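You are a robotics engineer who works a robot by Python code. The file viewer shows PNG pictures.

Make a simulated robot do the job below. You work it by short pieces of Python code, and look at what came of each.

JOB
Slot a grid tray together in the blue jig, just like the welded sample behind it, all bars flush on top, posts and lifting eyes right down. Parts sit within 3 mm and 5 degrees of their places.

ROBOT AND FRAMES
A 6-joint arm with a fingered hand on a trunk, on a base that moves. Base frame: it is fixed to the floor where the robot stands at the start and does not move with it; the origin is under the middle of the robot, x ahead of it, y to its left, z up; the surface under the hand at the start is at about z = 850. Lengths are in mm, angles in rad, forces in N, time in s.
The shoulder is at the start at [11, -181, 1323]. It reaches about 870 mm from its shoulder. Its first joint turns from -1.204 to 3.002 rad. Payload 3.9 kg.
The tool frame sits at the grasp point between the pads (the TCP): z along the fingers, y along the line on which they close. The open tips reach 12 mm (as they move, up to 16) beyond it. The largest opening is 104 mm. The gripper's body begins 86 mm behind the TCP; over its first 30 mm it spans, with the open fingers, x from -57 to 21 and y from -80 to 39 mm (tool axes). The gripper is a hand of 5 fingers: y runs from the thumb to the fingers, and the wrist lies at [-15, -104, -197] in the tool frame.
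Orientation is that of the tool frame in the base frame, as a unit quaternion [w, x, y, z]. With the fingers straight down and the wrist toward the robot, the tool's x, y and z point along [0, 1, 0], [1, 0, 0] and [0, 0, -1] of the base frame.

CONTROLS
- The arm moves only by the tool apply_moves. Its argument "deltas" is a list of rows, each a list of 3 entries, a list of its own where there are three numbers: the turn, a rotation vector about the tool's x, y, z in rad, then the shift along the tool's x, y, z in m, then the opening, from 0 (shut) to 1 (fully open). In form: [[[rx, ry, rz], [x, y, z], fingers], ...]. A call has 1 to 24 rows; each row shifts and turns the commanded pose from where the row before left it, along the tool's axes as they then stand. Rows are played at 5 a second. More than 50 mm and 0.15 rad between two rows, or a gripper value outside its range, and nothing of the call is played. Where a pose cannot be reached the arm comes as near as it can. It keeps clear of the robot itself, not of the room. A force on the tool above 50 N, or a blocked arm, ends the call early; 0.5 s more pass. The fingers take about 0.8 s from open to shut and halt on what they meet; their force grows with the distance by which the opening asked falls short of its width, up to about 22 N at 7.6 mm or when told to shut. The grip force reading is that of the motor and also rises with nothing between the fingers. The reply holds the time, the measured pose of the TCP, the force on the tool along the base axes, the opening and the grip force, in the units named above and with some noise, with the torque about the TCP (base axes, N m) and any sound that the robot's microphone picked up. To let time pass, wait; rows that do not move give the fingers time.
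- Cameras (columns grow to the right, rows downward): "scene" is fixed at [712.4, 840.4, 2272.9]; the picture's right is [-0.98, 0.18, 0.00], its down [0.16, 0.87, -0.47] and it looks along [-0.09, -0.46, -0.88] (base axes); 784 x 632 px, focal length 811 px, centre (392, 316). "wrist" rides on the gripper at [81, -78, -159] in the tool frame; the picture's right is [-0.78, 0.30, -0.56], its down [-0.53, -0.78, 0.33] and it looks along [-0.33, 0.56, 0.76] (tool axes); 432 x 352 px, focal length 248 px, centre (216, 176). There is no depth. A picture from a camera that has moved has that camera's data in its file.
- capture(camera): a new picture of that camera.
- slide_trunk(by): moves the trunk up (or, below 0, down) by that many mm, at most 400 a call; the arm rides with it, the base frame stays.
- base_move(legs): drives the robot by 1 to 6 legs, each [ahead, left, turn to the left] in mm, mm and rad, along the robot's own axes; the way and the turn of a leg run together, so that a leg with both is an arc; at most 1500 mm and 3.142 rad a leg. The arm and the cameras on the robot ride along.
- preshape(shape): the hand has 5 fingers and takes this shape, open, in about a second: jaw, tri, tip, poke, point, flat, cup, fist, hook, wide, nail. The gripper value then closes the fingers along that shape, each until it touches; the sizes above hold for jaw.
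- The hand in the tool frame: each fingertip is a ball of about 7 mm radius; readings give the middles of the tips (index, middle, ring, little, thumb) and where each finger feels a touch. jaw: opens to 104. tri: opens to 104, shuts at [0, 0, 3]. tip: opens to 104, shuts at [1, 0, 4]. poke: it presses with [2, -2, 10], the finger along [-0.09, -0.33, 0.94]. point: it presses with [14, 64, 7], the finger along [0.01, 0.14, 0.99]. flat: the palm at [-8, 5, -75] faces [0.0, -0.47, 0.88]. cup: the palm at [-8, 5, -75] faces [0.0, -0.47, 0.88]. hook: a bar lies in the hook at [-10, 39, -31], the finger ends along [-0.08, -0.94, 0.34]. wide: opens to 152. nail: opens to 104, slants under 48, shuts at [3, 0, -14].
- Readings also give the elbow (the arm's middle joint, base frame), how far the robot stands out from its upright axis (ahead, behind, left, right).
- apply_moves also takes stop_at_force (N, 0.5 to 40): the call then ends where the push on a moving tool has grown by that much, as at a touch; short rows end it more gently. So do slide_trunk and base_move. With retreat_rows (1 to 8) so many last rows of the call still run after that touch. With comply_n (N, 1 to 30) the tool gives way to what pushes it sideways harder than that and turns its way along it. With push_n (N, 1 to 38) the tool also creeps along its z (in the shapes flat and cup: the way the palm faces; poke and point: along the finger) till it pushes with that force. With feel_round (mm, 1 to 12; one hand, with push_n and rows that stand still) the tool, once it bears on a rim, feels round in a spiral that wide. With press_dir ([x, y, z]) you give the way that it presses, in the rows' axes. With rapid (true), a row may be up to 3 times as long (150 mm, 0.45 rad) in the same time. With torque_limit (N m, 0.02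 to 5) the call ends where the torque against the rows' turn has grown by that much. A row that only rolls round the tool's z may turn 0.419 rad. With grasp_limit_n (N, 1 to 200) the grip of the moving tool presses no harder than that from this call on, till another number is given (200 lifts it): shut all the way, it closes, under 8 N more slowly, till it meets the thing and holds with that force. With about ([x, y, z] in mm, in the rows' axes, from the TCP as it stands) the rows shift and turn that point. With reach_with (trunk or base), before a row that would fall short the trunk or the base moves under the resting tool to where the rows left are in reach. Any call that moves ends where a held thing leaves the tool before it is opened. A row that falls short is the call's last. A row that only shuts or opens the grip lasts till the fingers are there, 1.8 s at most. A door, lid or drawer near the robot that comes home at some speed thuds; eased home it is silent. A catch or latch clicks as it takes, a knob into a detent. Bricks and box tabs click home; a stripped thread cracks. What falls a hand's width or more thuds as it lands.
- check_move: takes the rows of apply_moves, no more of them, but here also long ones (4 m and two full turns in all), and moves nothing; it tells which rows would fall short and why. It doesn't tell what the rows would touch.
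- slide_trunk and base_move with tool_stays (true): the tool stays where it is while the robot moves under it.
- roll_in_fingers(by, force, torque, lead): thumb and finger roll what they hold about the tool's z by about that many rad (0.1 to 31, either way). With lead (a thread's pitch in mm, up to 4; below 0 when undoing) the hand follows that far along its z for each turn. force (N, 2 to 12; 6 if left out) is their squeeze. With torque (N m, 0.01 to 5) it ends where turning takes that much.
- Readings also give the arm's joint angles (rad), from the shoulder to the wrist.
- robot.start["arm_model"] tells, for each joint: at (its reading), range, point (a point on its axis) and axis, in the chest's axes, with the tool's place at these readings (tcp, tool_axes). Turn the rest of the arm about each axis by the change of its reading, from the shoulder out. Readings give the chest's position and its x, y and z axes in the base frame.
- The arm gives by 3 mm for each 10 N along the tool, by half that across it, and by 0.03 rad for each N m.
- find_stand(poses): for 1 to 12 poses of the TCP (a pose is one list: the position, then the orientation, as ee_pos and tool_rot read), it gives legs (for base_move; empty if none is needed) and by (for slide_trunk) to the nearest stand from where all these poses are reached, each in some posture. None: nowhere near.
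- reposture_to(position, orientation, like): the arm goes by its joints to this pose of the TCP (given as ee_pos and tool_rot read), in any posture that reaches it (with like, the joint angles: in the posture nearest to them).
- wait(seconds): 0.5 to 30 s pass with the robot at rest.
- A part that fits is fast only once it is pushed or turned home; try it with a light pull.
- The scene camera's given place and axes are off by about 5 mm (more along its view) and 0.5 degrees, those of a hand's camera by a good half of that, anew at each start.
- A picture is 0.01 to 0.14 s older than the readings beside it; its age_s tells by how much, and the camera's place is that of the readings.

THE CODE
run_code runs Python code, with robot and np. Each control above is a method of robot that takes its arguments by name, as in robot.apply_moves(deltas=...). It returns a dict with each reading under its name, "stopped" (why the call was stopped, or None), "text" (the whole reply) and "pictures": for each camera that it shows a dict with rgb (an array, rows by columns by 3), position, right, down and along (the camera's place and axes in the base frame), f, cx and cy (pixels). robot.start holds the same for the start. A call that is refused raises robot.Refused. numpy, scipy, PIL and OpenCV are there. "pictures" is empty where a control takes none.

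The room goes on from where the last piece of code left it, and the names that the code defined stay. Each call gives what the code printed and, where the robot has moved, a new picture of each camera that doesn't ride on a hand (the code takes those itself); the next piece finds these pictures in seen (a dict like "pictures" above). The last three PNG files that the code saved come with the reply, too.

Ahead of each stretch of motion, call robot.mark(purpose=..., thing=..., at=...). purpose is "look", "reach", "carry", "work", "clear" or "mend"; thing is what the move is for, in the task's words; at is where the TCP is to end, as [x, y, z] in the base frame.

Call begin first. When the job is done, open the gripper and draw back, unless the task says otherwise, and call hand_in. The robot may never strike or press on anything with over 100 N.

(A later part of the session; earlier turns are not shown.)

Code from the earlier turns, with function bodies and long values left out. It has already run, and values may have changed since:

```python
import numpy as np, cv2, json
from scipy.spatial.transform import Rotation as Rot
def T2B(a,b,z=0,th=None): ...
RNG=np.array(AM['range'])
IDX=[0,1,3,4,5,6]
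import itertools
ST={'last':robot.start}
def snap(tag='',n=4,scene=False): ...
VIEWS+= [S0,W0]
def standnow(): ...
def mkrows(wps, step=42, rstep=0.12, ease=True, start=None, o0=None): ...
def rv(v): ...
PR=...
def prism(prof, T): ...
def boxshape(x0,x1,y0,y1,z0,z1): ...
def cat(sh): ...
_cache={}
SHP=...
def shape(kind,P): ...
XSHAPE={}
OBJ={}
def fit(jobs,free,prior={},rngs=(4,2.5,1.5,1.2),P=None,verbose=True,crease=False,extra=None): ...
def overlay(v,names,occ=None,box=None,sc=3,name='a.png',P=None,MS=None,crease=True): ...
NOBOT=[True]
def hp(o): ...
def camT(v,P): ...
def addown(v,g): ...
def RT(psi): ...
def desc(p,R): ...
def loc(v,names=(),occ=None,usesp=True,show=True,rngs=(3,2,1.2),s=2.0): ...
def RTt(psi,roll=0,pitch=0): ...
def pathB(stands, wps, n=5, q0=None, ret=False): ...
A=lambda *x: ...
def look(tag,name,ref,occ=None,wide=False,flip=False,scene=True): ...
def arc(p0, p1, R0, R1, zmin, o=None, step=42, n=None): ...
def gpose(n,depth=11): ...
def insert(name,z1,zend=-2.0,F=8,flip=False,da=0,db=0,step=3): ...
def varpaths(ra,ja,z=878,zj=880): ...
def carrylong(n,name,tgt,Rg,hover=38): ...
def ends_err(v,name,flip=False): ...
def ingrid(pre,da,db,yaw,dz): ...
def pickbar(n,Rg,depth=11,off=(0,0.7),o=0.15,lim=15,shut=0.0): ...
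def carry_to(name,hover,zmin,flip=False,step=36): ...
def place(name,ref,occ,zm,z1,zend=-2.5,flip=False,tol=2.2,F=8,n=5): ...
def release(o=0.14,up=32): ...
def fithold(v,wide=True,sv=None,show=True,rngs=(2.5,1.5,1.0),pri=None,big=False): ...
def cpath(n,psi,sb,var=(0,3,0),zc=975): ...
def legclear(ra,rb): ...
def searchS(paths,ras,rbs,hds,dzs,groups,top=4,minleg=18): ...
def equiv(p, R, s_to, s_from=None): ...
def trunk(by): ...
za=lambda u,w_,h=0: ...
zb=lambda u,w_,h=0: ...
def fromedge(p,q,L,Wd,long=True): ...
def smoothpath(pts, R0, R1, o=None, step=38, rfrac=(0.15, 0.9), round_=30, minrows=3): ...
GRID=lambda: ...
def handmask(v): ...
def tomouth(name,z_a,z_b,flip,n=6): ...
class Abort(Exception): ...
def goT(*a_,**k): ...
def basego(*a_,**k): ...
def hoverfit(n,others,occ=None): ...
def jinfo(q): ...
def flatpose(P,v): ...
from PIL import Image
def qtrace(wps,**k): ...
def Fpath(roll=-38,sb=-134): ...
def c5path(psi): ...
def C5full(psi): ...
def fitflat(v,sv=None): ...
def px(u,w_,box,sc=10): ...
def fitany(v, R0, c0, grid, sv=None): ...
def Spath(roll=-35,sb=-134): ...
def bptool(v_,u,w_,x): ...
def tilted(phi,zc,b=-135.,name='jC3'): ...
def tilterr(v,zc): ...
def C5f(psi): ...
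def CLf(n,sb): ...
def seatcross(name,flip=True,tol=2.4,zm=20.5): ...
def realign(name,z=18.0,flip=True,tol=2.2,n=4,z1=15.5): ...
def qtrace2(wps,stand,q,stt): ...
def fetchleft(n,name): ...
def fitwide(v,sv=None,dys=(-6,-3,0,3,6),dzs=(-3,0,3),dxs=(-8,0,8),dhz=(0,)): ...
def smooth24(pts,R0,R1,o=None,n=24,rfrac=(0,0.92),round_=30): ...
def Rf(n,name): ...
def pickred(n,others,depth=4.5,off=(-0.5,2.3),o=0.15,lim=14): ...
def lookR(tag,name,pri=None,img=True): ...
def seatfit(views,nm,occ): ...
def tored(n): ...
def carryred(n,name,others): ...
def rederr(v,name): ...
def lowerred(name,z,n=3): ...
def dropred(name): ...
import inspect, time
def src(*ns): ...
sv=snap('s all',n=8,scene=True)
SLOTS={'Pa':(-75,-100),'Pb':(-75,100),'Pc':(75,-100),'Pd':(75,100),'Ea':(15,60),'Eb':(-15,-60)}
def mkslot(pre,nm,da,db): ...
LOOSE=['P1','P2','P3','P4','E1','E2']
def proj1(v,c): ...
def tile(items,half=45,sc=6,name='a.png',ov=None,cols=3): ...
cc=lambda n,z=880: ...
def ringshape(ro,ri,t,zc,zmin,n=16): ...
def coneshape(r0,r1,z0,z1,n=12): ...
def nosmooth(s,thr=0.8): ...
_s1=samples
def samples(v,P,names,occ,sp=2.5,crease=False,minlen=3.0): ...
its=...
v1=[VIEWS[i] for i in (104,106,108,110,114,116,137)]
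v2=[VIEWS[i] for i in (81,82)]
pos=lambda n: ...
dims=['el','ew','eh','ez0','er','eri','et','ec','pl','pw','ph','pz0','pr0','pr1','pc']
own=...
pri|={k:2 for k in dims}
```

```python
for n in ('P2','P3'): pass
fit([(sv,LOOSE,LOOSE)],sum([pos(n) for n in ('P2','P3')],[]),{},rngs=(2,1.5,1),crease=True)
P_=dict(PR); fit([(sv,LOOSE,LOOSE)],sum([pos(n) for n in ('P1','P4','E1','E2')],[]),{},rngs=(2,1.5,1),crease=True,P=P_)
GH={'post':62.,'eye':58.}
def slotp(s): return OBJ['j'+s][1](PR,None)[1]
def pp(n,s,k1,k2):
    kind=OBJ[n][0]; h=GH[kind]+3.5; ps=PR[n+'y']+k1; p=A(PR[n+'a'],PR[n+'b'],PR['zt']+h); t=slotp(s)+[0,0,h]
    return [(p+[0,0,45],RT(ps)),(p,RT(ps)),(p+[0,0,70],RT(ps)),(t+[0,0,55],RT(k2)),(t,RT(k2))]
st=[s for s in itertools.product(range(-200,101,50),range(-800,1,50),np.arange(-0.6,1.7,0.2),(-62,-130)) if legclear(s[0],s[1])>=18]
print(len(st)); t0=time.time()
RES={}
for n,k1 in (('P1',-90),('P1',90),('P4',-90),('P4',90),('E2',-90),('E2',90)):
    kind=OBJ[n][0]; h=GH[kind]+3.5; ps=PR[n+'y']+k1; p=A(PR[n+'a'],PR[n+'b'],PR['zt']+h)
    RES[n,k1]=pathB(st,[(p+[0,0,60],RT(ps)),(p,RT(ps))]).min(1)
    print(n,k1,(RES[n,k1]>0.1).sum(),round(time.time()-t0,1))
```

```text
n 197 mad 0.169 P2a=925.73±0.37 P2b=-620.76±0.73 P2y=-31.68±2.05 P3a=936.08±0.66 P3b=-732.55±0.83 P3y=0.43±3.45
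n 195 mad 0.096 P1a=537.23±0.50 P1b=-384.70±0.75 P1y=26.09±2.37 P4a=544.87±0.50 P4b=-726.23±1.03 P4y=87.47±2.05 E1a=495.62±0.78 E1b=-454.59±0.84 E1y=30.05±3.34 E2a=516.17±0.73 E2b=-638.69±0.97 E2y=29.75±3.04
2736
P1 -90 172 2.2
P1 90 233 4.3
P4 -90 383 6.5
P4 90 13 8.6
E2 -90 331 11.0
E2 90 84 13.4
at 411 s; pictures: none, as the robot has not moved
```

```python
for n,k1 in (('E1',-90),('E1',90),('P2',-90),('P2',90),('P3',-90),('P3',90)):
    kind=OBJ[n][0]; h=GH[kind]+3.5; ps=PR[n+'y']+k1; p=A(PR[n+'a'],PR[n+'b'],PR['zt']+h)
    RES[n,k1]=pathB(st,[(p+[0,0,60],RT(ps)),(p,RT(ps))]).min(1)
for s in SLOTS:
    for k2 in (0,180):
        t=slotp(s)+[0,0,64]; RES[s,k2]=pathB(st,[(t+[0,0,55],RT(k2)),(t,RT(k2))]).min(1)
sta=np.array(st)
for k in RES:
    m=RES[k]>0.12; print(k,m.sum(),sta[m].min(0).round(1) if m.any() else None,sta[m].max(0).round(1) if m.any() else None)
best=lambda n:np.max([RES[k] for k in RES if k[0]==n],0)
def show(ns,top=6):
    M=np.array([best(n) for n in ns]).T; o=np.argsort(-M.min(1))[:top]; print(ns)
    for i in o: print('  ',np.round(st[i],2),[(n,max((k for k in RES if k[0]==n),key=lambda k:RES[k][i])[1],round(best(n)[i],2)) for n in ns])
show(['P1','E1','E2','P4','Pb','Pd','Ea','Eb'])
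show(['P2','P3','Pa','Pc'])
show(['P1','E1','Pd','Ea'])
```

```text
('P1', -90) 151 [-2.0e+02 -7.0e+02 -2.0e-01 -1.3e+02] [100.    0.    1.6 -62. ]
('P1', 90) 213 [-2.0e+02 -8.0e+02  4.0e-01 -1.3e+02] [100.    0.    1.6 -62. ]
('P4', -90) 358 [-2.0e+02 -8.0e+02 -6.0e-01 -1.3e+02] [100. -50.   1. -62.]
('P4', 90) 12 [-1.0e+02 -8.0e+02  4.0e-01 -1.3e+02] [ 100.  -350.     1.2  -62. ]
('E2', -90) 297 [-2.0e+02 -8.0e+02 -6.0e-01 -1.3e+02] [100.    0.    1.4 -62. ]
('E2', 90) 73 [-2.0e+02 -8.0e+02  4.0e-01 -1.3e+02] [ 100.  -300.     1.2  -62. ]
('E1', -90) 194 [-2.0e+02 -7.5e+02 -4.0e-01 -1.3e+02] [100.    0.    1.6 -62. ]
('E1', 90) 178 [-2.0e+02 -8.0e+02  2.0e-01 -1.3e+02] [100.    0.    1.4 -62. ]
('P2', -90) 0 None None
('P2', 90) 1 [ 100. -550.    1. -130.] [ 100. -550.    1. -130.]
('P3', -90) 0 None None
('P3', 90) 0 None None
('Pa', 0) 198 [-2.0e+02 -8.0e+02 -2.0e-01 -1.3e+02] [ 50.    0.    1.6 -62. ]
('Pa', 180) 39 [-2.0e+02 -6.5e+02  4.0e-01 -1.3e+02] [100.    0.    1.6 -62. ]
('Pb', 0) 168 [-2.0e+02 -6.5e+02  2.0e-01 -1.3e+02] [100.    0.    1.6 -62. ]
('Pb', 180) 30 [-150.  -450.     0.8 -130. ] [100.    0.    1.6 -62. ]
('Pc', 0) 414 [-2.0e+02 -8.0e+02 -2.0e-01 -1.3e+02] [100.    0.    1.6 -62. ]
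('Pc', 180) 16 [ -50.  -550.     0.6 -130. ] [100.    0.    1.6 -62. ]
('Pd', 0) 313 [-2.0e+02 -6.0e+02  2.0e-01 -1.3e+02] [100.    0.    1.6 -62. ]
('Pd', 180) 11 [   0. -400.    1. -130.] [100.    0.    1.6 -62. ]
('Ea', 0) 280 [-200. -700.    0. -130.] [100.    0.    1.6 -62. ]
('Ea', 180) 23 [-100.  -450.     0.8 -130. ] [100.    0.    1.6 -62. ]
('Eb', 0) 299 [-2.0e+02 -8.0e+02 -2.0e-01 -1.3e+02] [ 50.    0.    1.6 -62. ]
('Eb', 180) 24 [-150.  -600.     0.6 -130. ] [100.    0.    1.6 -62. ]
['P1', 'E1', 'E2', 'P4', 'Pb', 'Pd', 'Ea', 'Eb']
   [-100.  -200.     0.4  -62. ] [('P1', -90, np.float64(0.1)), ('E1', -90, np.float64(0.04)), ('E2', -90, np.float64(0.37)), ('P4', -90, np.float64(0.14)), ('Pb', 0, np.float64(-0.13)), ('Pd', 0, np.float64(0.16)), ('Ea', 0, np.float64(0.13)), ('Eb', 0, np.float64(-0.01))]
   [-100.  -150.     0.4  -62. ] [('P1', -90, np.float64(0.1)), ('E1', -90, np.float64(0.07)), ('E2', -90, np.float64(0.22)), ('P4', -90, np.float64(0.0)), ('Pb', 0, np.float64(-0.17)), ('Pd', 0, np.float64(0.23)), ('Ea', 0, np.float64(0.12)), ('Eb', 0, np.float64(0.06))]
   [-100.  -250.     0.4  -62. ] [('P1', -90, np.float64(0.11)), ('E1', -90, np.float64(0.04)), ('E2', -90, np.float64(0.25)), ('P4', -90, np.float64(-0.2)), ('Pb', 0, np.float64(-0.19)), ('Pd', 0, np.float64(-0.04)), ('Ea', 0, np.float64(0.06)), ('Eb', 0, np.float64(0.01))]
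   [-150.  -200.     0.4 -130. ] [('P1', -90, np.float64(0.13)), ('E1', -90, np.float64(0.04)), ('E2', -90, np.float64(0.31)), ('P4', -90, np.float64(0.11)), ('Pb', 0, np.float64(-0.02)), ('Pd', 0, np.float64(-0.22)), ('Ea', 0, np.float64(0.2)), ('Eb', 0, np.float64(0.03))]
   [-100.  -200.     0.4 -130. ] [('P1', -90, np.float64(-0.01)), ('E1', -90, np.float64(-0.09)), ('E2', -90, np.float64(0.24)), ('P4', -90, np.float64(-0.51)), ('Pb', 0, np.float64(-0.15)), ('Pd', 0, np.float64(0.16)), ('Ea', 0, np.float64(0.12)), ('Eb', 0, np.float64(-0.09))]
   [-100.  -150.     0.2 -130. ] [('P1', -90, np.float64(0.14)), ('E1', -90, np.float64(-0.01)), ('E2', -90, np.float64(0.25)), ('P4', -90, np.float64(-0.54)), ('Pb', 0, np.float64(-0.28)), ('Pd', 0, np.float64(0.04)), ('Ea', 0, np.float64(-0.0)), ('Eb', 0, np.float64(-0.0))]
['P2', 'P3', 'Pa', 'Pc']
   [ 100.  -500.     1.4  -62. ] [('P2', 90, np.float64(-0.63)), ('P3', -90, np.float64(-0.63)), ('Pa', 180, np.float64(0.24)), ('Pc', 180, np.float64(0.29))]
   [ 100.  -450.     1.2 -130. ] [('P2', 90, np.float64(-0.54)), ('P3', -90, np.float64(-0.65)), ('Pa', 180, np.float64(0.1)), ('Pc', 0, np.float64(0.06))]
   [ 100.  -400.     1.2 -130. ] [('P2', 90, np.float64(-0.71)), ('P3', -90, np.float64(-0.72)), ('Pa', 180, np.float64(0.03)), ('Pc', 180, np.float64(0.13))]
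   [ 100. -500.    1. -130.] [('P2', 90, np.float64(-0.03)), ('P3', -90, np.float64(-0.82)), ('Pa', 0, np.float64(-0.76)), ('Pc', 0, np.float64(-0.17))]
   [ 100.  -550.     1.2 -130. ] [('P2', 90, np.float64(-0.66)), ('P3', -90, np.float64(-0.82)), ('Pa', 0, np.float64(-0.23)), ('Pc', 0, np.float64(-0.19))]
   [  50.  -550.     1.4 -130. ] [('P2', 90, np.float64(-0.76)), ('P3', -90, np.float64(-0.89)), ('Pa', 180, np.float64(0.11)), ('Pc', 0, np.float64(0.34))]
['P1', 'E1', 'Pd', 'Ea']
   [-150.     0.     0.4  -62. ] [('P1', -90, np.float64(0.38)), ('E1', -90, np.float64(0.42)), ('Pd', 0, np.float64(0.49)), ('Ea', 0, np.float64(0.29))]
   [-150.   -50.     0.4  -62. ] [('P1', -90, np.float64(0.32)), ('E1', -90, np.float64(0.32)), ('Pd', 0, np.float64(0.45)), ('Ea', 0, np.float64(0.25))]
   [-150.  -100.     0.4  -62. ] [('P1', -90, np.float64(0.27)), ('E1', -90, np.float64(0.25)), ('Pd', 0, np.float64(0.34)), ('Ea', 0, np.float64(0.24))]
   [-150.     0.     0.2  -62. ] [('P1', -90, np.float64(0.24)), ('E1', -90, np.float64(0.51)), ('Pd', 0, np.float64(0.23)), ('Ea', 0, np.float64(0.29))]
   [-200.  -100.     0.6  -62. ] [('P1', -90, np.float64(0.32)), ('E1', -90, np.float64(0.34)), ('Pd', 0, np.float64(0.23)), ('Ea', 0, np.float64(0.41))]
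   [-150.   -50.     0.2 -130. ] [('P1', -90, np.float64(0.36)), ('E1', -90, np.float64(0.23)), ('Pd', 0, np.float64(0.22)), ('Ea', 0, np.float64(0.25))]
at 411 s; pictures: none, as the robot has not moved
```

```python
def pickw(n,k1,pt=0,up=60):
    kind=OBJ[n][0]; h=GH[kind]+3.5; ps=PR[n+'y']+k1; p=A(PR[n+'a'],PR[n+'b'],PR['zt']+h); return [(p+[0,0,up],RTt(ps,0,pt)),(p,RTt(ps,0,pt))]
def placew(s,k2,pt=0):
    t=slotp(s)+[0,0,64]; return [(t+[0,0,55],RTt(k2,0,pt)),(t,RTt(k2,0,pt))]
st2=[s for s in itertools.product((0,40,80),range(-850,-449,40),np.arange(0.4,1.7,0.2),(-62,-110,-160)) if legclear(s[0],s[1])>=16]
print(len(st2)); t0=time.time(); R2={}
for pt in (-35,-20,0,20,35):
    for n in ('P2','P3'):
        for k1 in (-90,90):
            if (k1<0)==(pt>0) and pt!=0: continue
            R2[n,k1,pt]=pathB(st2,pickw(n,k1,pt)).min(1)
    for s in ('Pa','Pc'):
        for k2 in (0,180): R2[s,k2,pt]=pathB(st2,placew(s,k2,pt)).min(1)
print(time.time()-t0)
for k in R2:
    m=R2[k]>0.1; i=R2[k].argmax(); print(k,m.sum(),R2[k].max().round(2),np.round(st2[i],1))
def combo(n,s):
    ks=[(a_,b_) for a_ in R2 if a_[0]==n for b_ in R2 if b_[0]==s and b_[2]==a_[2]]
    M=np.array([np.minimum(R2[a_],R2[b_]) for a_,b_ in ks]); return M.max(0),[ks[i] for i in M.argmax(0)]
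for s2,s3 in (('Pa','Pc'),('Pc','Pa')):
    (m2,k2_),(m3,k3_)=combo('P2',s2),combo('P3',s3); o=np.argsort(-np.minimum(m2,m3))[:5]
    for i in o: print(np.round(st2[i],1),round(m2[i],2),k2_[i],round(m3[i],2),k3_[i])
```

```text
693
19.40015172958374
('P2', -90, -35) 0 -0.19 [  80.  -570.     1.4 -160. ]
('P3', -90, -35) 53 0.45 [  80. -570.    1.  -62.]
('Pa', 0, -35) 18 0.23 [   0.  -850.     1.2  -62. ]
('Pa', 180, -35) 2 0.16 [  80.  -490.     1.6 -110. ]
('Pc', 0, -35) 122 0.49 [  40.  -850.     1.4  -62. ]
('Pc', 180, -35) 0 -0.01 [   0.  -450.     1.6 -160. ]
('P2', -90, -20) 0 -1.0 [  80. -530.    1. -160.]
('P3', -90, -20) 9 0.24 [  80.  -690.     1.2 -110. ]
('Pa', 0, -20) 47 0.39 [   0.  -850.     1.4  -62. ]
('Pa', 180, -20) 8 0.2 [  80.  -530.     1.6  -62. ]
('Pc', 0, -20) 164 0.54 [  40.  -850.     1.6  -62. ]
('Pc', 180, -20) 1 0.21 [  80.  -530.     1.6 -160. ]
('P2', -90, 0) 0 -1.49 [  80. -490.    1. -110.]
('P2', 90, 0) 0 0.1 [  80.  -730.     1.2 -160. ]
('P3', -90, 0) 0 -0.61 [  80.  -570.     1.4 -160. ]
('P3', 90, 0) 0 -0.87 [  80.  -770.     1.4 -160. ]
('Pa', 0, 0) 56 0.35 [   0.  -810.     1.4  -62. ]
('Pa', 180, 0) 24 0.35 [  80.  -610.     1.6  -62. ]
('Pc', 0, 0) 162 0.53 [  40.  -650.     1.6 -110. ]
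('Pc', 180, 0) 8 0.28 [  80.  -490.     1.4  -62. ]
('P2', 90, 20) 71 0.6 [  80. -650.    1.  -62.]
('P3', 90, 20) 1 0.12 [  80.  -850.     1.2 -160. ]
('Pa', 0, 20) 11 0.28 [   0.  -570.     1.6 -110. ]
('Pa', 180, 20) 96 0.55 [  80.  -690.     1.6  -62. ]
('Pc', 0, 20) 96 0.46 [   0.  -490.     1.4 -110. ]
('Pc', 180, 20) 42 0.48 [  80.  -570.     1.4  -62. ]
('P2', 90, 35) 142 0.65 [  80.  -450.     0.8  -62. ]
('P3', 90, 35) 35 0.58 [  80. -810.    1. -110.]
('Pa', 0, 35) 6 0.23 [   0.  -530.     1.6 -160. ]
('Pa', 180, 35) 185 0.65 [   0.  -650.     1.4  -62. ]
('Pc', 0, 35) 53 0.38 [  40.  -450.     1.4 -110. ]
('Pc', 180, 35) 114 0.59 [  80.  -730.     1.6  -62. ]
[  80.  -810.     1.2 -110. ] 0.23 (('P2', 90, 35), ('Pa', 180, 35)) 0.15 (('P3', -90, -35), ('Pc', 0, -35))
[  80.  -770.     1.2  -62. ] 0.23 (('P2', 90, 35), ('Pa', 180, 35)) 0.14 (('P3', -90, -35), ('Pc', 0, -35))
[  80.  -850.     1.4 -110. ] 0.1 (('P2', 90, 20), ('Pa', 180, 20)) 0.21 (('P3', -90, -35), ('Pc', 0, -35))
[  80.  -770.     1.2 -110. ] 0.16 (('P2', 90, 35), ('Pa', 180, 35)) 0.08 (('P3', -90, -35), ('Pc', 0, -35))
[  80.  -850.     1.4  -62. ] 0.37 (('P2', 90, 35), ('Pa', 180, 35)) 0.08 (('P3', -90, -35), ('Pc', 0, -35))
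[  80. -650.    1.  -62.] 0.18 (('P2', 90, 20), ('Pc', 0, 20)) 0.03 (('P3', 90, 35), ('Pa', 180, 35))
[  80. -610.    1.  -62.] 0.2 (('P2', 90, 20), ('Pc', 0, 20)) 0.03 (('P3', 90, 35), ('Pa', 180, 35))
[  80. -690.    1. -110.] 0.13 (('P2', 90, 35), ('Pc', 180, 35)) 0.01 (('P3', 90, 35), ('Pa', 180, 35))
[  80.  -730.     1.2 -110. ] 0.03 (('P2', 90, 0), ('Pc', 0, 0)) -0.0 (('P3', -90, -20), ('Pa', 0, -20))
[  80.  -810.     1.4 -110. ] -0.02 (('P2', 90, 0), ('Pc', 0, 0)) -0.04 (('P3', -90, -35), ('Pa', 0, -35))
at 411 s; pictures: none, as the robot has not moved
```

```python
st1=[s for s in itertools.product((-200,-160,-120,-80),range(-280,-39,40),(0.2,0.35,0.5,0.65),(2,-40,-80,-120))]
print(len(st1)); t0=time.time(); R1={}
for pt in (-20,0,20):
    for n in ('P1','P4'): R1[n,-90,pt]=pathB(st1,pickw(n,-90,pt)).min(1)
    for s in ('Pb','Pd'): R1[s,0,pt]=pathB(st1,placew(s,0,pt)).min(1)
for n in ('E1','E2'): R1[n,-90,0]=pathB(st1,pickw(n,-90)).min(1)
for s in ('Ea','Eb'): R1[s,0,0]=pathB(st1,placew(s,0)).min(1)
def combo(n,s,R2):
    ks=[(a_,b_) for a_ in R2 if a_[0]==n for b_ in R2 if b_[0]==s and b_[2]==a_[2]]
    M=np.array([np.minimum(R2[a_],R2[b_]) for a_,b_ in ks]); return M.max(0),[ks[i] for i in M.argmax(0)]
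def showc(prs,R_,st_,top=5):
    C=[combo(n,s,R_) for n,s in prs]; m=np.min([c[0] for c in C],0); print(prs)
    for i in np.argsort(-m)[:top]: print('  ',[float(x) for x in np.round(st_[i],2)],[(round(float(c[0][i]),2),c[1][i][0][1:],c[1][i][1][1]) for c in C])
showc([('P1','Pb'),('P4','Pd'),('E1','Ea'),('E2','Eb')],R1,st1)
showc([('P1','Pd'),('P4','Pb'),('E1','Ea'),('E2','Eb')],R1,st1)
showc([('P1','Pb'),('E1','Ea')],R1,st1)
showc([('P4','Pd'),('E2','Eb')],R1,st1)
print(time.time()-t0)
```

```text
448
[('P1', 'Pb'), ('P4', 'Pd'), ('E1', 'Ea'), ('E2', 'Eb')]
   [-160.0, -200.0, 0.5, -120.0] [(0.1, (-90, 0), 0), (0.04, (-90, 0), 0), (0.01, (-90, 0), 0), (0.03, (-90, 0), 0)]
   [-120.0, -200.0, 0.5, 2.0] [(-0.01, (-90, 20), 0), (0.14, (-90, 0), 0), (0.12, (-90, 0), 0), (0.06, (-90, 0), 0)]
   [-120.0, -240.0, 0.5, -80.0] [(-0.04, (-90, 0), 0), (-0.02, (-90, -20), 0), (-0.03, (-90, 0), 0), (0.06, (-90, 0), 0)]
   [-120.0, -280.0, 0.5, 2.0] [(-0.05, (-90, 0), 0), (-0.03, (-90, -20), 0), (0.15, (-90, 0), 0), (-0.0, (-90, 0), 0)]
   [-120.0, -240.0, 0.5, -40.0] [(-0.02, (-90, 0), 0), (-0.05, (-90, -20), 0), (0.06, (-90, 0), 0), (0.0, (-90, 0), 0)]
[('P1', 'Pd'), ('P4', 'Pb'), ('E1', 'Ea'), ('E2', 'Eb')]
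   [-160.0, -200.0, 0.5, -40.0] [(0.26, (-90, -20), 0), (0.06, (-90, 20), 0), (0.17, (-90, 0), 0), (0.18, (-90, 0), 0)]
   [-160.0, -240.0, 0.5, -80.0] [(0.15, (-90, -20), 0), (0.05, (-90, 0), 0), (0.07, (-90, 0), 0), (0.19, (-90, 0), 0)]
   [-160.0, -200.0, 0.5, -80.0] [(0.17, (-90, -20), 0), (0.05, (-90, 20), 0), (0.09, (-90, 0), 0), (0.16, (-90, 0), 0)]
   [-160.0, -200.0, 0.5, 2.0] [(0.02, (-90, -20), 0), (0.07, (-90, 20), 0), (0.27, (-90, 0), 0), (0.15, (-90, 0), 0)]
   [-160.0, -200.0, 0.5, -120.0] [(0.04, (-90, 0), 0), (0.04, (-90, 20), 0), (0.01, (-90, 0), 0), (0.03, (-90, 0), 0)]
[('P1', 'Pb'), ('E1', 'Ea')]
   [-200.0, -80.0, 0.65, 2.0] [(0.41, (-90, -20), 0), (0.46, (-90, 0), 0)]
   [-200.0, -40.0, 0.65, 2.0] [(0.48, (-90, -20), 0), (0.37, (-90, 0), 0)]
   [-200.0, -40.0, 0.5, 2.0] [(0.3, (-90, -20), 0), (0.41, (-90, 0), 0)]
   [-200.0, -120.0, 0.65, 2.0] [(0.29, (-90, -20), 0), (0.41, (-90, 0), 0)]
   [-160.0, -40.0, 0.5, 2.0] [(0.28, (-90, -20), 0), (0.3, (-90, 0), 0)]
[('P4', 'Pd'), ('E2', 'Eb')]
   [-120.0, -240.0, 0.35, -120.0] [(0.16, (-90, -20), 0), (0.08, (-90, 0), 0)]
   [-120.0, -120.0, 0.35, -80.0] [(0.07, (-90, 20), 0), (0.09, (-90, 0), 0)]
   [-120.0, -280.0, 0.35, -120.0] [(0.06, (-90, -20), 0), (0.12, (-90, 0), 0)]
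   [-120.0, -200.0, 0.5, 2.0] [(0.14, (-90, 0), 0), (0.06, (-90, 0), 0)]
   [-120.0, -200.0, 0.35, -80.0] [(0.05, (-90, 0), 0), (0.07, (-90, 0), 0)]
7.142404794692993
at 411 s; pictures: none, as the robot has not moved
```

```python
st2=[s for s in itertools.product((20,50,80),range(-850,-529,40),np.arange(0.8,1.7,0.15),(-30,-62,-100,-140)) if legclear(s[0],s[1])>=16]
print(len(st2)); t0=time.time(); R2={}
for pt in (-15,0,15):
    for n in ('P2','P3'): R2[n,0,pt+0.01]=pathB(st2,pickw(n,0,pt)).min(1)
    for s in ('Pa','Pc'): R2[s,90,pt+0.01]=pathB(st2,placew(s,90,pt)).min(1)
for pt in (15,28):
    R2['P2',90,pt]=pathB(st2,pickw('P2',90,pt)).min(1)
    for s in ('Pa','Pc'):
        for k2 in (0,180): R2[s,k2,pt]=pathB(st2,placew(s,k2,pt)).min(1)
for pt in (-28,):
    R2['P3',-90,pt]=pathB(st2,pickw('P3',-90,pt)).min(1)
    for s in ('Pa','Pc'): R2[s,0,pt]=pathB(st2,placew(s,0,pt)).min(1)
for k in R2:
    m=R2[k]>0.1; i=R2[k].argmax(); print(k,m.sum(),R2[k].max().round(2),np.round(st2[i],1))
showc([('P2','Pa'),('P3','Pc')],R2,st2); showc([('P2','Pc'),('P3','Pa')],R2,st2)
print(time.time()-t0)
```

```text
648
('P2', 0, -14.99) 139 0.63 [  80. -570.    1.  -62.]
('P3', 0, -14.99) 72 0.55 [  80. -730.    1. -100.]
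('Pa', 90, -14.99) 319 0.65 [  20.  -850.     1.6  -30. ]
('Pc', 90, -14.99) 324 0.78 [  80.  -730.     1.6  -30. ]
('P2', 0, 0.01) 53 0.47 [  80.  -610.     1.1 -100. ]
('P3', 0, 0.01) 73 0.55 [  80.  -770.     1.1 -100. ]
('Pa', 90, 0.01) 237 0.58 [  20.  -850.     1.6  -30. ]
('Pc', 90, 0.01) 372 0.78 [  20.  -730.     1.6  -30. ]
('P2', 0, 15.01) 8 0.24 [  80.  -530.     1.1 -100. ]
('P3', 0, 15.01) 73 0.5 [  80.  -730.     1.1 -100. ]
('Pa', 90, 15.01) 142 0.43 [  20.  -850.     1.6  -30. ]
('Pc', 90, 15.01) 371 0.66 [  20.  -730.     1.6  -30. ]
('P2', 90, 15) 79 0.55 [  80.  -730.     1.1 -100. ]
('Pa', 0, 15) 36 0.23 [  20.  -730.     1.2  -30. ]
('Pa', 180, 15) 100 0.58 [  80.  -650.     1.6  -30. ]
('Pc', 0, 15) 170 0.42 [  50.  -570.     1.6 -100. ]
('Pc', 180, 15) 44 0.41 [  50.  -610.     1.6  -30. ]
('P2', 90, 28) 175 0.67 [  80. -570.    1.  -30.]
('Pa', 0, 28) 3 0.12 [  20.  -650.     1.1  -30. ]
('Pa', 180, 28) 254 0.69 [  50.  -690.     1.6  -30. ]
('Pc', 0, 28) 93 0.38 [  80.  -530.     1.6 -100. ]
('Pc', 180, 28) 118 0.52 [  80.  -690.     1.6  -30. ]
('P3', -90, -28) 39 0.4 [  80.  -610.     1.1  -62. ]
('Pa', 0, -28) 52 0.26 [  20.  -850.     1.6  -62. ]
('Pc', 0, -28) 266 0.55 [  50.  -850.     1.6  -30. ]
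[('P2', 'Pa'), ('P3', 'Pc')]
   [80.0, -810.0, 1.25, -100.0] [(0.35, (0, -14.99), 90), (0.44, (0, 15.01), 90)]
   [80.0, -810.0, 1.25, -62.0] [(0.33, (0, -14.99), 90), (0.38, (0, 15.01), 90)]
   [80.0, -770.0, 1.1, -100.0] [(0.31, (0, -14.99), 90), (0.44, (0, 0.01), 90)]
   [80.0, -850.0, 1.25, -140.0] [(0.28, (0, -14.99), 90), (0.28, (0, 15.01), 90)]
   [80.0, -770.0, 1.1, -62.0] [(0.26, (0, -14.99), 90), (0.36, (0, 0.01), 90)]
[('P2', 'Pc'), ('P3', 'Pa')]
   [80.0, -690.0, 0.95, -100.0] [(0.39, (0, -14.99), 90), (0.19, (0, -14.99), 90)]
   [50.0, -730.0, 1.1, -100.0] [(0.17, (0, -14.99), 90), (0.19, (0, 0.01), 90)]
   [80.0, -730.0, 1.1, -100.0] [(0.44, (0, -14.99), 90), (0.16, (0, 0.01), 90)]
   [50.0, -690.0, 1.1, -62.0] [(0.26, (0, -14.99), 90), (0.16, (0, -14.99), 90)]
   [80.0, -730.0, 0.95, -140.0] [(0.14, (0, -14.99), 90), (0.16, (0, -14.99), 90)]
15.29114317893982
at 411 s; pictures: none, as the robot has not moved
```

```python
st3=[s for s in itertools.product((-240,-200,-160,-120,-80,-40),range(-560,-119,55),(0.3,0.45,0.6,0.75,0.9,1.05),(2,-45,-90))]
print(len(st3)); t0=time.time(); R3={}
for pt in (-20,0,20):
    R3['P4',-90,pt]=pathB(st3,pickw('P4',-90,pt)).min(1)
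    for s in ('Pb','Pd'): R3[s,0,pt]=pathB(st3,placew(s,0,pt)).min(1)
for k1 in (0,-180): R3['P4',k1,0.01]=pathB(st3,pickw('P4',k1)).min(1)
for s in ('Pb','Pd'):
    for k2 in (90,-90): R3[s,k2,0.01]=pathB(st3,placew(s,k2)).min(1)
R3['E2',-90,0]=pathB(st3,pickw('E2',-90)).min(1)
R3['Eb',0,0]=pathB(st3,placew('Eb',0)).min(1)
showc([('P4','Pb'),('E2','Eb')],R3,st3); showc([('P4','Pd'),('E2','Eb')],R3,st3); showc([('P4','Pb')],R3,st3);showc([('P4','Pd')],R3,st3);showc([('E2','Eb')],R3,st3)
print(time.time()-t0); print(RNG,IDX)
```

```text
972
[('P4', 'Pb'), ('E2', 'Eb')]
   [-160.0, -340.0, 0.6, -45.0] [(0.27, (-180, 0.01), 90), (0.19, (-90, 0), 0)]
   [-200.0, -285.0, 0.6, -45.0] [(0.18, (-90, 0), 0), (0.31, (-90, 0), 0)]
   [-200.0, -230.0, 0.6, -90.0] [(0.17, (-90, 20), 0), (0.19, (-90, 0), 0)]
   [-160.0, -285.0, 0.6, -90.0] [(0.25, (-180, 0.01), 90), (0.16, (-90, 0), 0)]
   [-80.0, -505.0, 0.75, -90.0] [(0.16, (-180, 0.01), 90), (0.16, (-90, 0), 0)]
[('P4', 'Pd'), ('E2', 'Eb')]
   [-120.0, -120.0, 0.45, -45.0] [(0.16, (-90, 20), 0), (0.08, (-90, 0), 0)]
   [-120.0, -285.0, 0.45, -45.0] [(0.05, (-90, -20), 0), (0.07, (-90, 0), 0)]
   [-120.0, -175.0, 0.45, -90.0] [(0.09, (-90, 0), 0), (0.03, (-90, 0), 0)]
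   [-120.0, -175.0, 0.45, -45.0] [(0.03, (-90, 0), 0), (0.08, (-90, 0), 0)]
   [-120.0, -230.0, 0.45, -90.0] [(0.03, (-90, -20), 0), (0.07, (-90, 0), 0)]
[('P4', 'Pb')]
   [-160.0, -340.0, 0.75, 2.0] [(0.32, (-180, 0.01), 90)]
   [-120.0, -450.0, 0.75, -90.0] [(0.3, (-180, 0.01), 90)]
   [-160.0, -340.0, 0.6, -45.0] [(0.27, (-180, 0.01), 90)]
   [-160.0, -285.0, 0.6, -90.0] [(0.25, (-180, 0.01), 90)]
   [-120.0, -285.0, 0.6, 2.0] [(0.23, (-180, 0.01), 90)]
[('P4', 'Pd')]
   [-40.0, -175.0, 0.45, 2.0] [(0.41, (-180, 0.01), 90)]
   [-40.0, -175.0, 0.3, -90.0] [(0.25, (-180, 0.01), 90)]
   [-40.0, -175.0, 0.3, -45.0] [(0.22, (-180, 0.01), 90)]
   [-80.0, -175.0, 0.45, -90.0] [(0.21, (-180, 0.01), 90)]
   [-40.0, -120.0, 0.3, -90.0] [(0.21, (-180, 0.01), 90)]
[('E2', 'Eb')]
   [-240.0, -340.0, 0.75, 2.0] [(0.47, (-90, 0), 0)]
   [-240.0, -285.0, 0.6, -90.0] [(0.45, (-90, 0), 0)]
   [-240.0, -340.0, 0.75, -45.0] [(0.42, (-90, 0), 0)]
   [-240.0, -285.0, 0.75, 2.0] [(0.4, (-90, 0), 0)]
   [-240.0, -340.0, 0.6, -90.0] [(0.39, (-90, 0), 0)]
14.474740266799927
[[-1.15192  2.96706]
 [-0.40143  2.56563]
 [ 0.       0.     ]
 [ 0.03491  2.51327]
 [-2.86234  2.86234]
 [-2.00713  2.00713]
 [-3.00197  3.00197]] [0, 1, 3, 4, 5, 6]
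at 411 s; pictures: none, as the robot has not moved
```

```python
rg=np.random.default_rng(1); N=700
st4=[tuple(x) for x in np.c_[rg.uniform(-220,-130,N),rg.uniform(-310,-160,N),rg.uniform(0.45,0.68,N),rg.uniform(-90,15,N)]]
t0=time.time(); R4={}
for pt in (-24,-12,0,12,24):
    if pt>=0: R4['P4',-90,pt]=pathB(st4,pickw('P4',-90,pt,up=80)).min(1); R4['Pb',0,pt]=pathB(st4,placew('Pb',0,pt)).min(1)
    if pt<=0: R4['P1',-90,pt]=pathB(st4,pickw('P1',-90,pt)).min(1); R4['Pd',0,pt]=pathB(st4,placew('Pd',0,pt)).min(1)
for n in ('E1','E2'): R4[n,-90,0]=pathB(st4,pickw(n,-90)).min(1)
for s in ('Ea','Eb'): R4[s,0,0]=pathB(st4,placew(s,0)).min(1)
showc([('P1','Pd'),('P4','Pb'),('E1','Ea'),('E2','Eb')],R4,st4,top=10)
print(time.time()-t0)
```

```text
[('P1', 'Pd'), ('P4', 'Pb'), ('E1', 'Ea'), ('E2', 'Eb')]
   [-187.62, -194.77, 0.58, -37.8] [(0.18, (-90, -24), 0), (0.17, (-90, 24), 0), (0.21, (-90, 0), 0), (0.35, (-90, 0), 0)]
   [-195.4, -194.01, 0.57, -81.6] [(0.22, (-90, -24), 0), (0.18, (-90, 24), 0), (0.15, (-90, 0), 0), (0.22, (-90, 0), 0)]
   [-187.36, -196.89, 0.6, -24.86] [(0.18, (-90, -24), 0), (0.15, (-90, 24), 0), (0.23, (-90, 0), 0), (0.36, (-90, 0), 0)]
   [-165.84, -162.38, 0.54, -41.82] [(0.35, (-90, -24), 0), (0.14, (-90, 24), 0), (0.2, (-90, 0), 0), (0.29, (-90, 0), 0)]
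   [-169.45, -163.79, 0.53, -52.45] [(0.3, (-90, -24), 0), (0.13, (-90, 24), 0), (0.19, (-90, 0), 0), (0.26, (-90, 0), 0)]
   [-190.59, -197.27, 0.6, -32.01] [(0.14, (-90, -24), 0), (0.12, (-90, 24), 0), (0.22, (-90, 0), 0), (0.36, (-90, 0), 0)]
   [-173.0, -211.59, 0.54, -61.44] [(0.23, (-90, -24), 0), (0.12, (-90, 12), 0), (0.13, (-90, 0), 0), (0.26, (-90, 0), 0)]
   [-182.16, -185.76, 0.56, -86.65] [(0.22, (-90, -12), 0), (0.15, (-90, 24), 0), (0.11, (-90, 0), 0), (0.17, (-90, 0), 0)]
   [-162.13, -191.7, 0.52, -51.75] [(0.26, (-90, -24), 0), (0.11, (-90, 12), 0), (0.14, (-90, 0), 0), (0.24, (-90, 0), 0)]
   [-185.42, -197.1, 0.53, -50.67] [(0.11, (-90, -24), 0), (0.12, (-90, 24), 0), (0.2, (-90, 0), 0), (0.3, (-90, 0), 0)]
10.775190353393555
at 411 s; pictures: none, as the robot has not moved
```

```python
def full(n,s,k1,k2,pt=0,zc=None):
    a_=pickw(n,k1,pt); b_=placew(s,k2,pt); zc=zc or 985
    up=(A(a_[1][0][0],a_[1][0][1],zc),a_[1][1])
    return a_+[up]+b_
def rs(paths,lo,hi,N=400,top=4,dz=-55):
    S=[tuple(x)+(dz,) for x in rg.uniform(lo,hi,(N,3)) if legclear(x[0],x[1])>=18]
    M=np.array([pathB(S,p).min(1) for p in paths]).T
    for i in np.argsort(-M.min(1))[:top]: print([round(float(x),2) for x in S[i]],M[i].round(2))
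t0=time.time()
print('A'); rs([full('P1','Pd',-90,0),full('E1','Ea',-90,0)],(-220,-130,0.3),(-120,60,0.6))
print('B'); rs([full('P4','Pb',-90,0,zc=1000),full('E2','Eb',-90,0)],(-240,-350,0.5),(-160,-220,0.7))
print('C'); rs([full('P2','Pa',0,90,-15),full('P3','Pc',0,90,0)],(60,-850,1.0),(100,-700,1.35))
print(time.time()-t0)
```

```text
A
[-193.01, -13.55, 0.56, -55.0] [0.42 0.39]
[-180.31, -25.67, 0.47, -55.0] [0.4  0.39]
[-194.93, -0.44, 0.55, -55.0] [0.38 0.4 ]
[-176.92, -23.06, 0.46, -55.0] [0.41 0.38]
B
[-220.55, -318.31, 0.63, -55.0] [0.2  0.34]
[-219.23, -323.22, 0.61, -55.0] [0.19 0.34]
[-214.18, -335.07, 0.63, -55.0] [0.18 0.31]
[-208.97, -294.05, 0.58, -55.0] [0.17 0.34]
C
[83.53, -790.26, 1.18, -55.0] [0.32 0.35]
[77.74, -790.27, 1.21, -55.0] [0.31 0.32]
[82.36, -782.41, 1.16, -55.0] [0.3  0.37]
[82.88, -793.75, 1.18, -55.0] [0.3  0.31]
4.802558898925781
at 411 s; pictures: none, as the robot has not moved
```

```python
SA=(-180,-25,0.47,-55); SB=(-215,-315,0.62,-55); SC=(80,-788,1.18,-55)
ST['est']=ST['cmd']; p0,R0=ST['est']
hov=A(PR['P1a'],PR['P1b'],985); Rh=RT(PR['P1y']-90)
pe,Re=equiv(hov,Rh,SA); print(desc(pe,Re))
w=smooth24([p0,p0+[0,0,55],pe],R0,Re,None,n=14,rfrac=(0.25,1.0))
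w=[(p,R,(0.13 if i<3 else min(0.5,0.13+0.06*(i-2))),s) for i,(p,R,o,s) in enumerate(w)]
W,Q=qtrace(w); rows=mkrows(w,42,start=ST['est']); print(len(rows)); print(np.array([x[0] for x in w]).round())
if W>0.05 and len(rows)<=24:
    robot.mark(purpose='clear',thing='red bar',at=T2B(*pe).tolist())
    r=goT(w)
```

```text
p=[ 528.1   -26.42 1042.  ] psi=-69.94 tilt(x,y up)=[0. 0.]
margin 0.39 q1max 1.39 maxstep 0.27 rows 14 end q [ 0.76  0.63  0.    1.   -0.16 -1.62  1.18]
20
[[ 463. -154.  908.]
 [ 463. -154.  917.]
 [ 463. -154.  931.]
 [ 464. -151.  950.]
 [ 470. -140.  967.]
 [ 477. -125.  978.]
 [ 485. -109.  988.]
 [ 494.  -94.  998.]
 [ 502.  -78. 1009.]
 [ 510.  -62. 1019.]
 [ 517.  -47. 1029.]
 [ 523.  -36. 1036.]
 [ 527.  -29. 1040.]
 [ 528.  -26. 1042.]]
t 416.3 T [ 528.8  -25.  1041.7] psi -69.93 tilt [-0.29  0.14] F [-0.8, -0.1, 0.4] M [-0.01, 0.01, 0.02] w 50.5 g 0.0 stop None
   > joints allow a turn about the tool's z of: [0.524, -1.92]
   > stops so far: 1, the hardest at 52 N
at 416 s; pictures: scene
```

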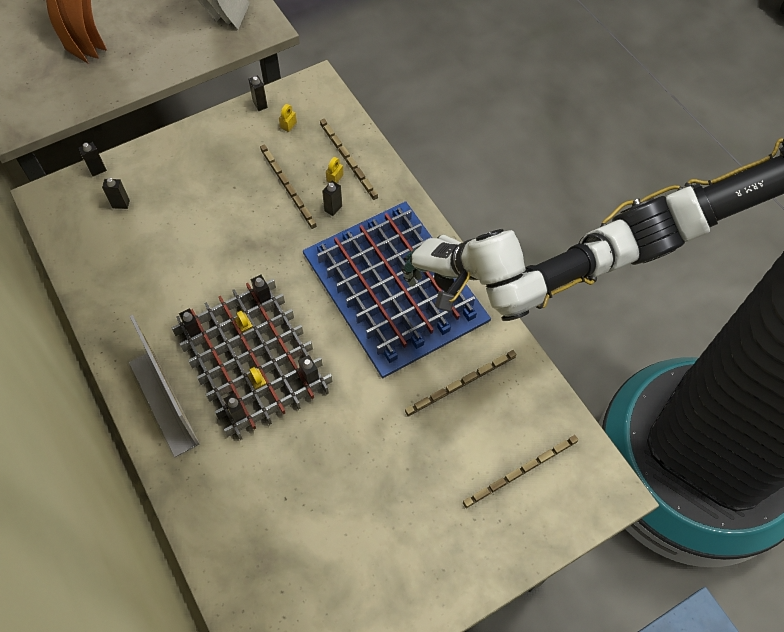

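```python
G=GRID(); v=snap('grid done'); loc(v,G,G); sv=snap('s',scene=True,n=6)
g='v%d'%(len(VIEWS)-1); addown(sv,g); sv['piv_'+g]=A(520,-154,885)
fit([(sv,G,G)],[g+'a',g+'b',g+'y'],{g+'a':1,g+'b':1,g+'y':0.1},rngs=(1.5,1.0),crease=True)
for nm in ('jR0','jR1','jR2'): seatfit([v,sv],nm,G)
Image.fromarray(v['rgb']).resize((1296,1056),Image.BICUBIC).save('a.png')
```

```text
loc v209 specks 64 own [-3.18 -0.32  0.8  -0.09  0.05 -0.06] p=[ 526.27  -26.72 1041.39] psi=-69.94 tilt(x,y up)=[-0.25  0.15]
n 1173 mad 0.129 v210a=0.08±0.09 v210b=-0.43±0.10 v210y=-0.01±0.04
n 131 mad 0.181 qjR0a=-0.06±0.43 qjR0b=0.10±0.46 qjR0z=-0.02±1.20 qjR0p=-0.32±0.29
n 166 mad 0.113 qjR1a=-0.21±0.32 qjR1b=0.07±0.47 qjR1z=-0.06±1.25 qjR1p=-0.40±0.36
n 186 mad 0.12 qjR2a=-0.18±0.13 qjR2b=0.06±0.47 qjR2z=0.89±0.85 qjR2p=0.29±0.51
at 416 s; pictures: a.png
```

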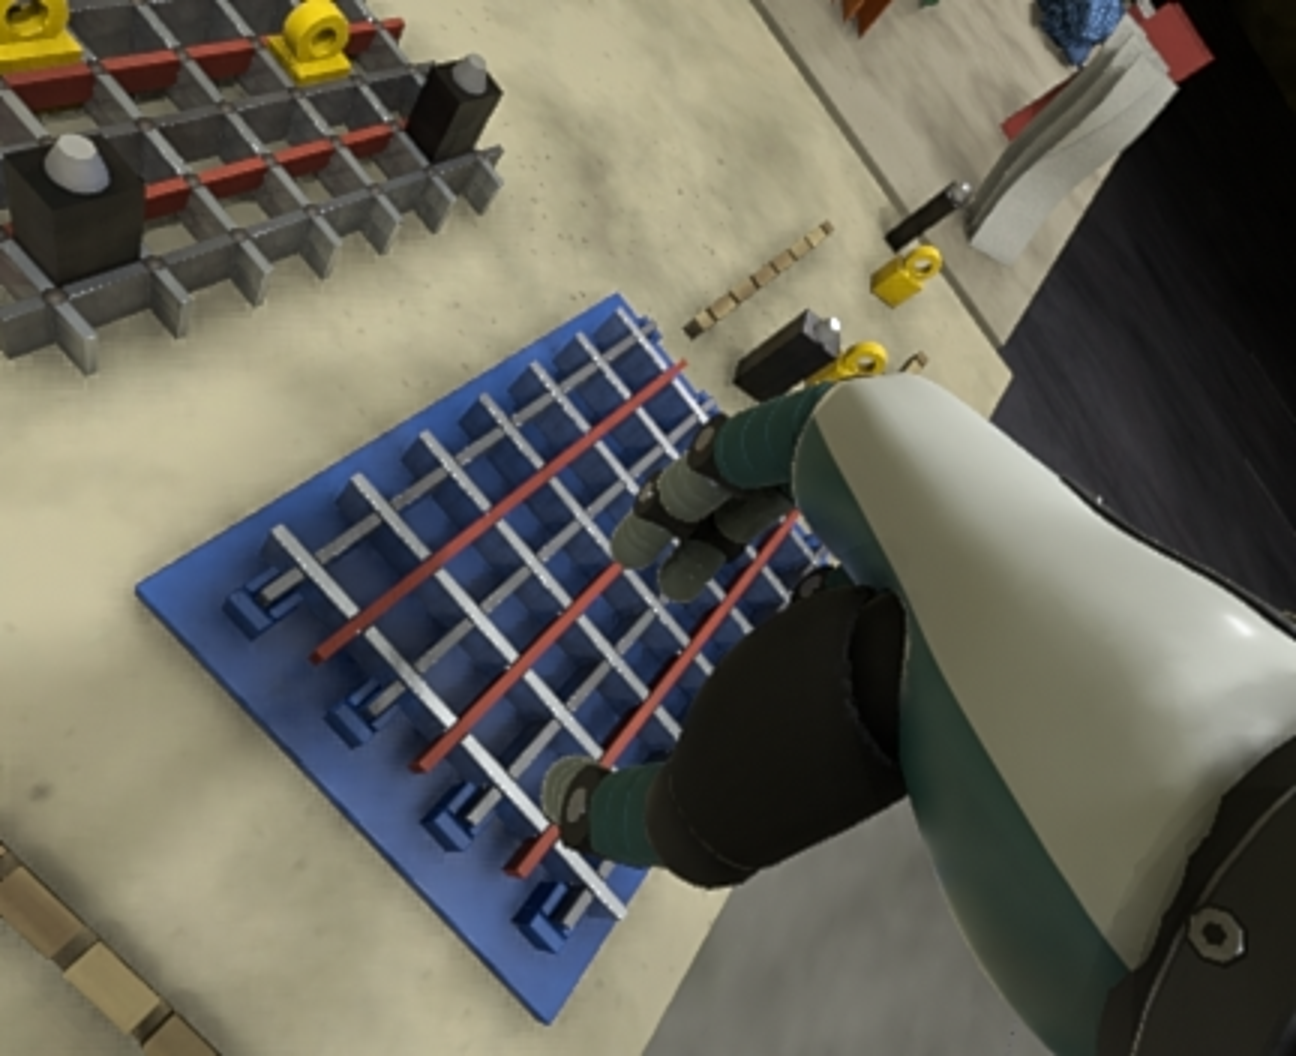

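```python
ST['thing']='post'
robot.mark(purpose='reach',thing='post',at=T2B(PR['P1a'],PR['P1b'],985).tolist())
r=basego(*SA[:3])
r=trunk(-55-standnow()[3])
print(standnow(),desc(*ST['est']))
v=snap('P1 hover'); loc(v,G,G+LOOSE,s=4,rngs=(5,3,2,1.2))
P_=dict(PR); fit([(v,['P1'],LOOSE)],pos('P1'),{k:2 for k in pos('P1')},rngs=(2.5,1.5,1),crease=True,P=P_)
overlay(v,G+LOOSE,G+LOOSE,None,3,'a.png')
```

```text
t 420.4 T [ 537.2 -390.3 1042.1] psi -66.16 tilt [-0.4   0.09] F [0.5, -0.7, -0.3] M [0.01, 0.0, 0.0] w 50.5 g 0.1 stop None
   > stops so far: 1, the hardest at 52 N
stand [-175.3   -30.07    0.47    2.  ] p=[ 539.69 -390.14 1041.39] psi=-66.10 tilt(x,y up)=[-0.25  0.15]
t 421.7 T [ 536.4 -389.6  986.3] psi -66.16 tilt [-0.23  0.28] F [-0.5, -0.4, 0.4] M [-0.01, 0.01, -0.02] w 50.5 g 0.0 stop None
   > stops so far: 1, the hardest at 52 N
(np.float64(-175.29591297756204), np.float64(-30.06847008683671), np.float64(0.46817013735711716), -56.700000000000045) p=[ 539.69 -390.14  984.39] psi=-66.10 tilt(x,y up)=[-0.25  0.15]
loc v211 specks 91 own [-2.4   0.64  0.24 -0.04 -0.01  0.06] p=[ 532.92 -391.16  985.87] psi=-66.22 tilt(x,y up)=[-0.19  0.31]
n 80 mad 0.083 P1a=537.49±0.16 P1b=-383.72±0.16 P1y=23.78±0.81
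at 422 s; pictures: scene, a.png
```

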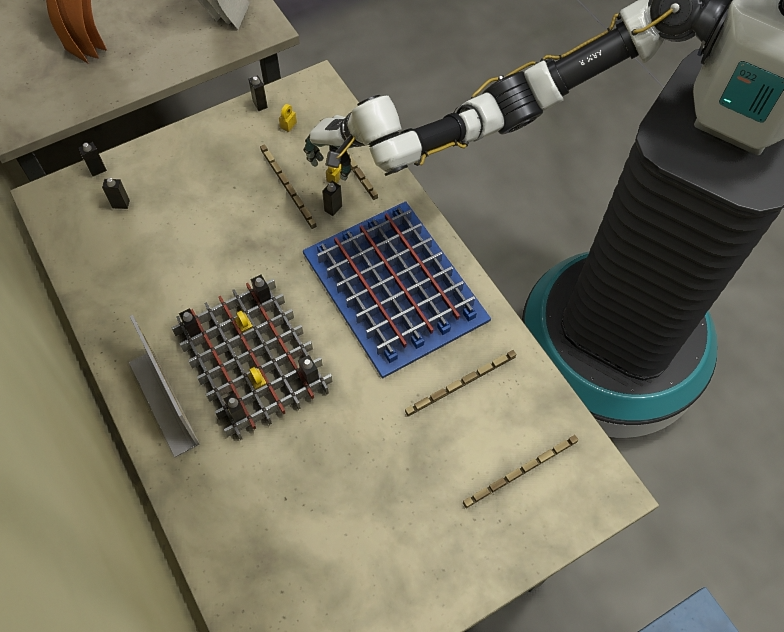

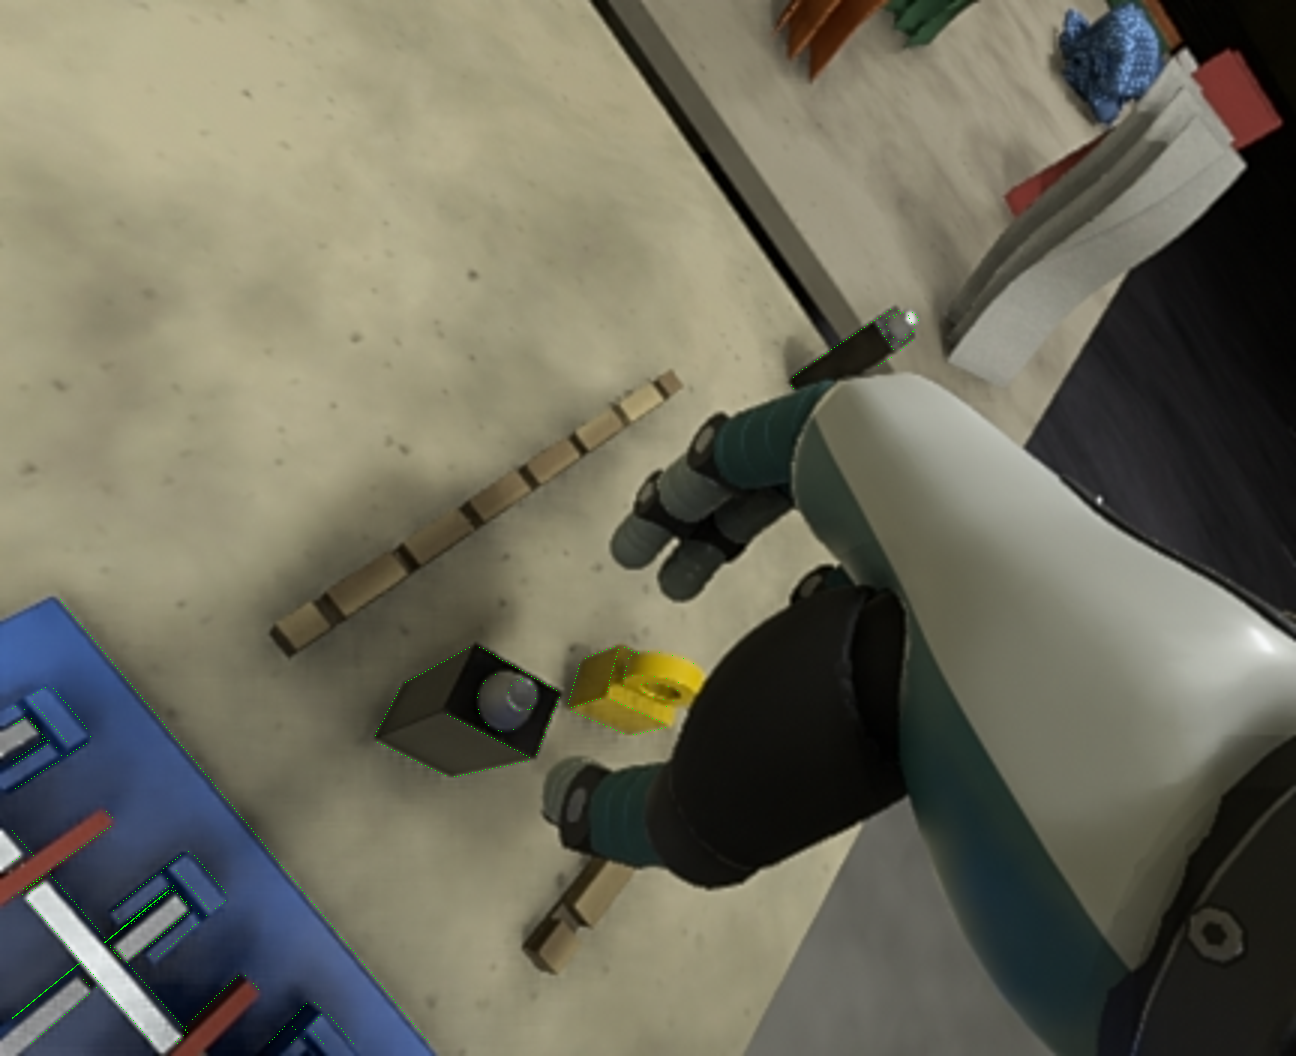

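```python
for k in pos('P1'): PR[k]=P_[k]
print(ST['last']['fingertips'])
def gposeP(n,k1=-90,pt=0,hy=-1.5,hh=None):
    kind=OBJ[n][0]; hh=hh or GH[kind]; R=RTt(PR[n+'y']+k1,0,pt); c=A(PR[n+'a'],PR[n+'b'],PR['zt']+hh)
    return c-R@A(0,hy,3.5),R
def descend(p,R,o,n=8,zs=26):
    p0,R0=ST['est']; d=Rot.from_matrix(R0.T@R).as_rotvec(); out=[]; ss=lambda x:(lambda y:y*y*(3-2*y))(np.clip(x,0,1))
    for i in range(1,n+1):
        s=ss(i/n); l=ss(i/n/0.45); q=p0+(p-p0)*A(l,l,s); out.append((q,R0@rv(d*l),o,49))
    return out
p,R=gposeP('P1'); robot.mark(purpose='reach',thing='post',at=T2B(*p).tolist())
w=descend(p,R,0.4); qtrace(w); r=goT(w)
v=snap('P1 grasp'); pc_,Rc_=loc(v,G+['P1','E1'],G+LOOSE)
print('err in tool',(R.T@(pc_-p)).round(2), r['fingertips'])
overlay(v,G+LOOSE,G+LOOSE,None,3,'a.png')
```

```text
[[8.8, 32.6, 4.3], [-9.4, 32.9, 4.1], [-25.0, -7.2, -54.6], [-37.6, -7.7, -61.8], [-0.4, -34.0, 3.1]]
margin 0.36 q1max 0.65 maxstep 0.03 rows 8 end q [ 0.7   0.6   0.    0.93 -0.16 -1.49  1.26]
t 423.8 T [ 544.1 -383.1  916. ] psi -66.27 tilt [-0.02 -0.26] F [1.1, 0.3, 0.2] M [0.01, -0.02, -0.01] w 41.1 g 0.0 stop None
   > joints allow a turn about the tool's z of: [0.349, -1.92]
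   > stops so far: 1, the hardest at 52 N
Traceback (most recent call last):
  File "code212", line 13, in <module>
    v=snap('P1 grasp'); pc_,Rc_=loc(v,G+['P1','E1'],G+LOOSE)
                                ~~~^^^^^^^^^^^^^^^^^^^^^^^^^
  File "code33", line 14, in loc
    specks(v)
    ~~~~~~^^^
  File "code26", line 18, in specks
    di=0.5*(d[i-1,j]-d[i+1,j])/(d[i-1,j]-2*d[i,j]+d[i+1,j]); dj=0.5*(d[i,j-1]-d[i,j+1])/(d[i,j-1]-2*d[i,j]+d[i,j+1])
                                                                              ~^^^^^^^
IndexError: index 1920 is out of bounds for axis 1 with size 1920
at 424 s; pictures: scene
```

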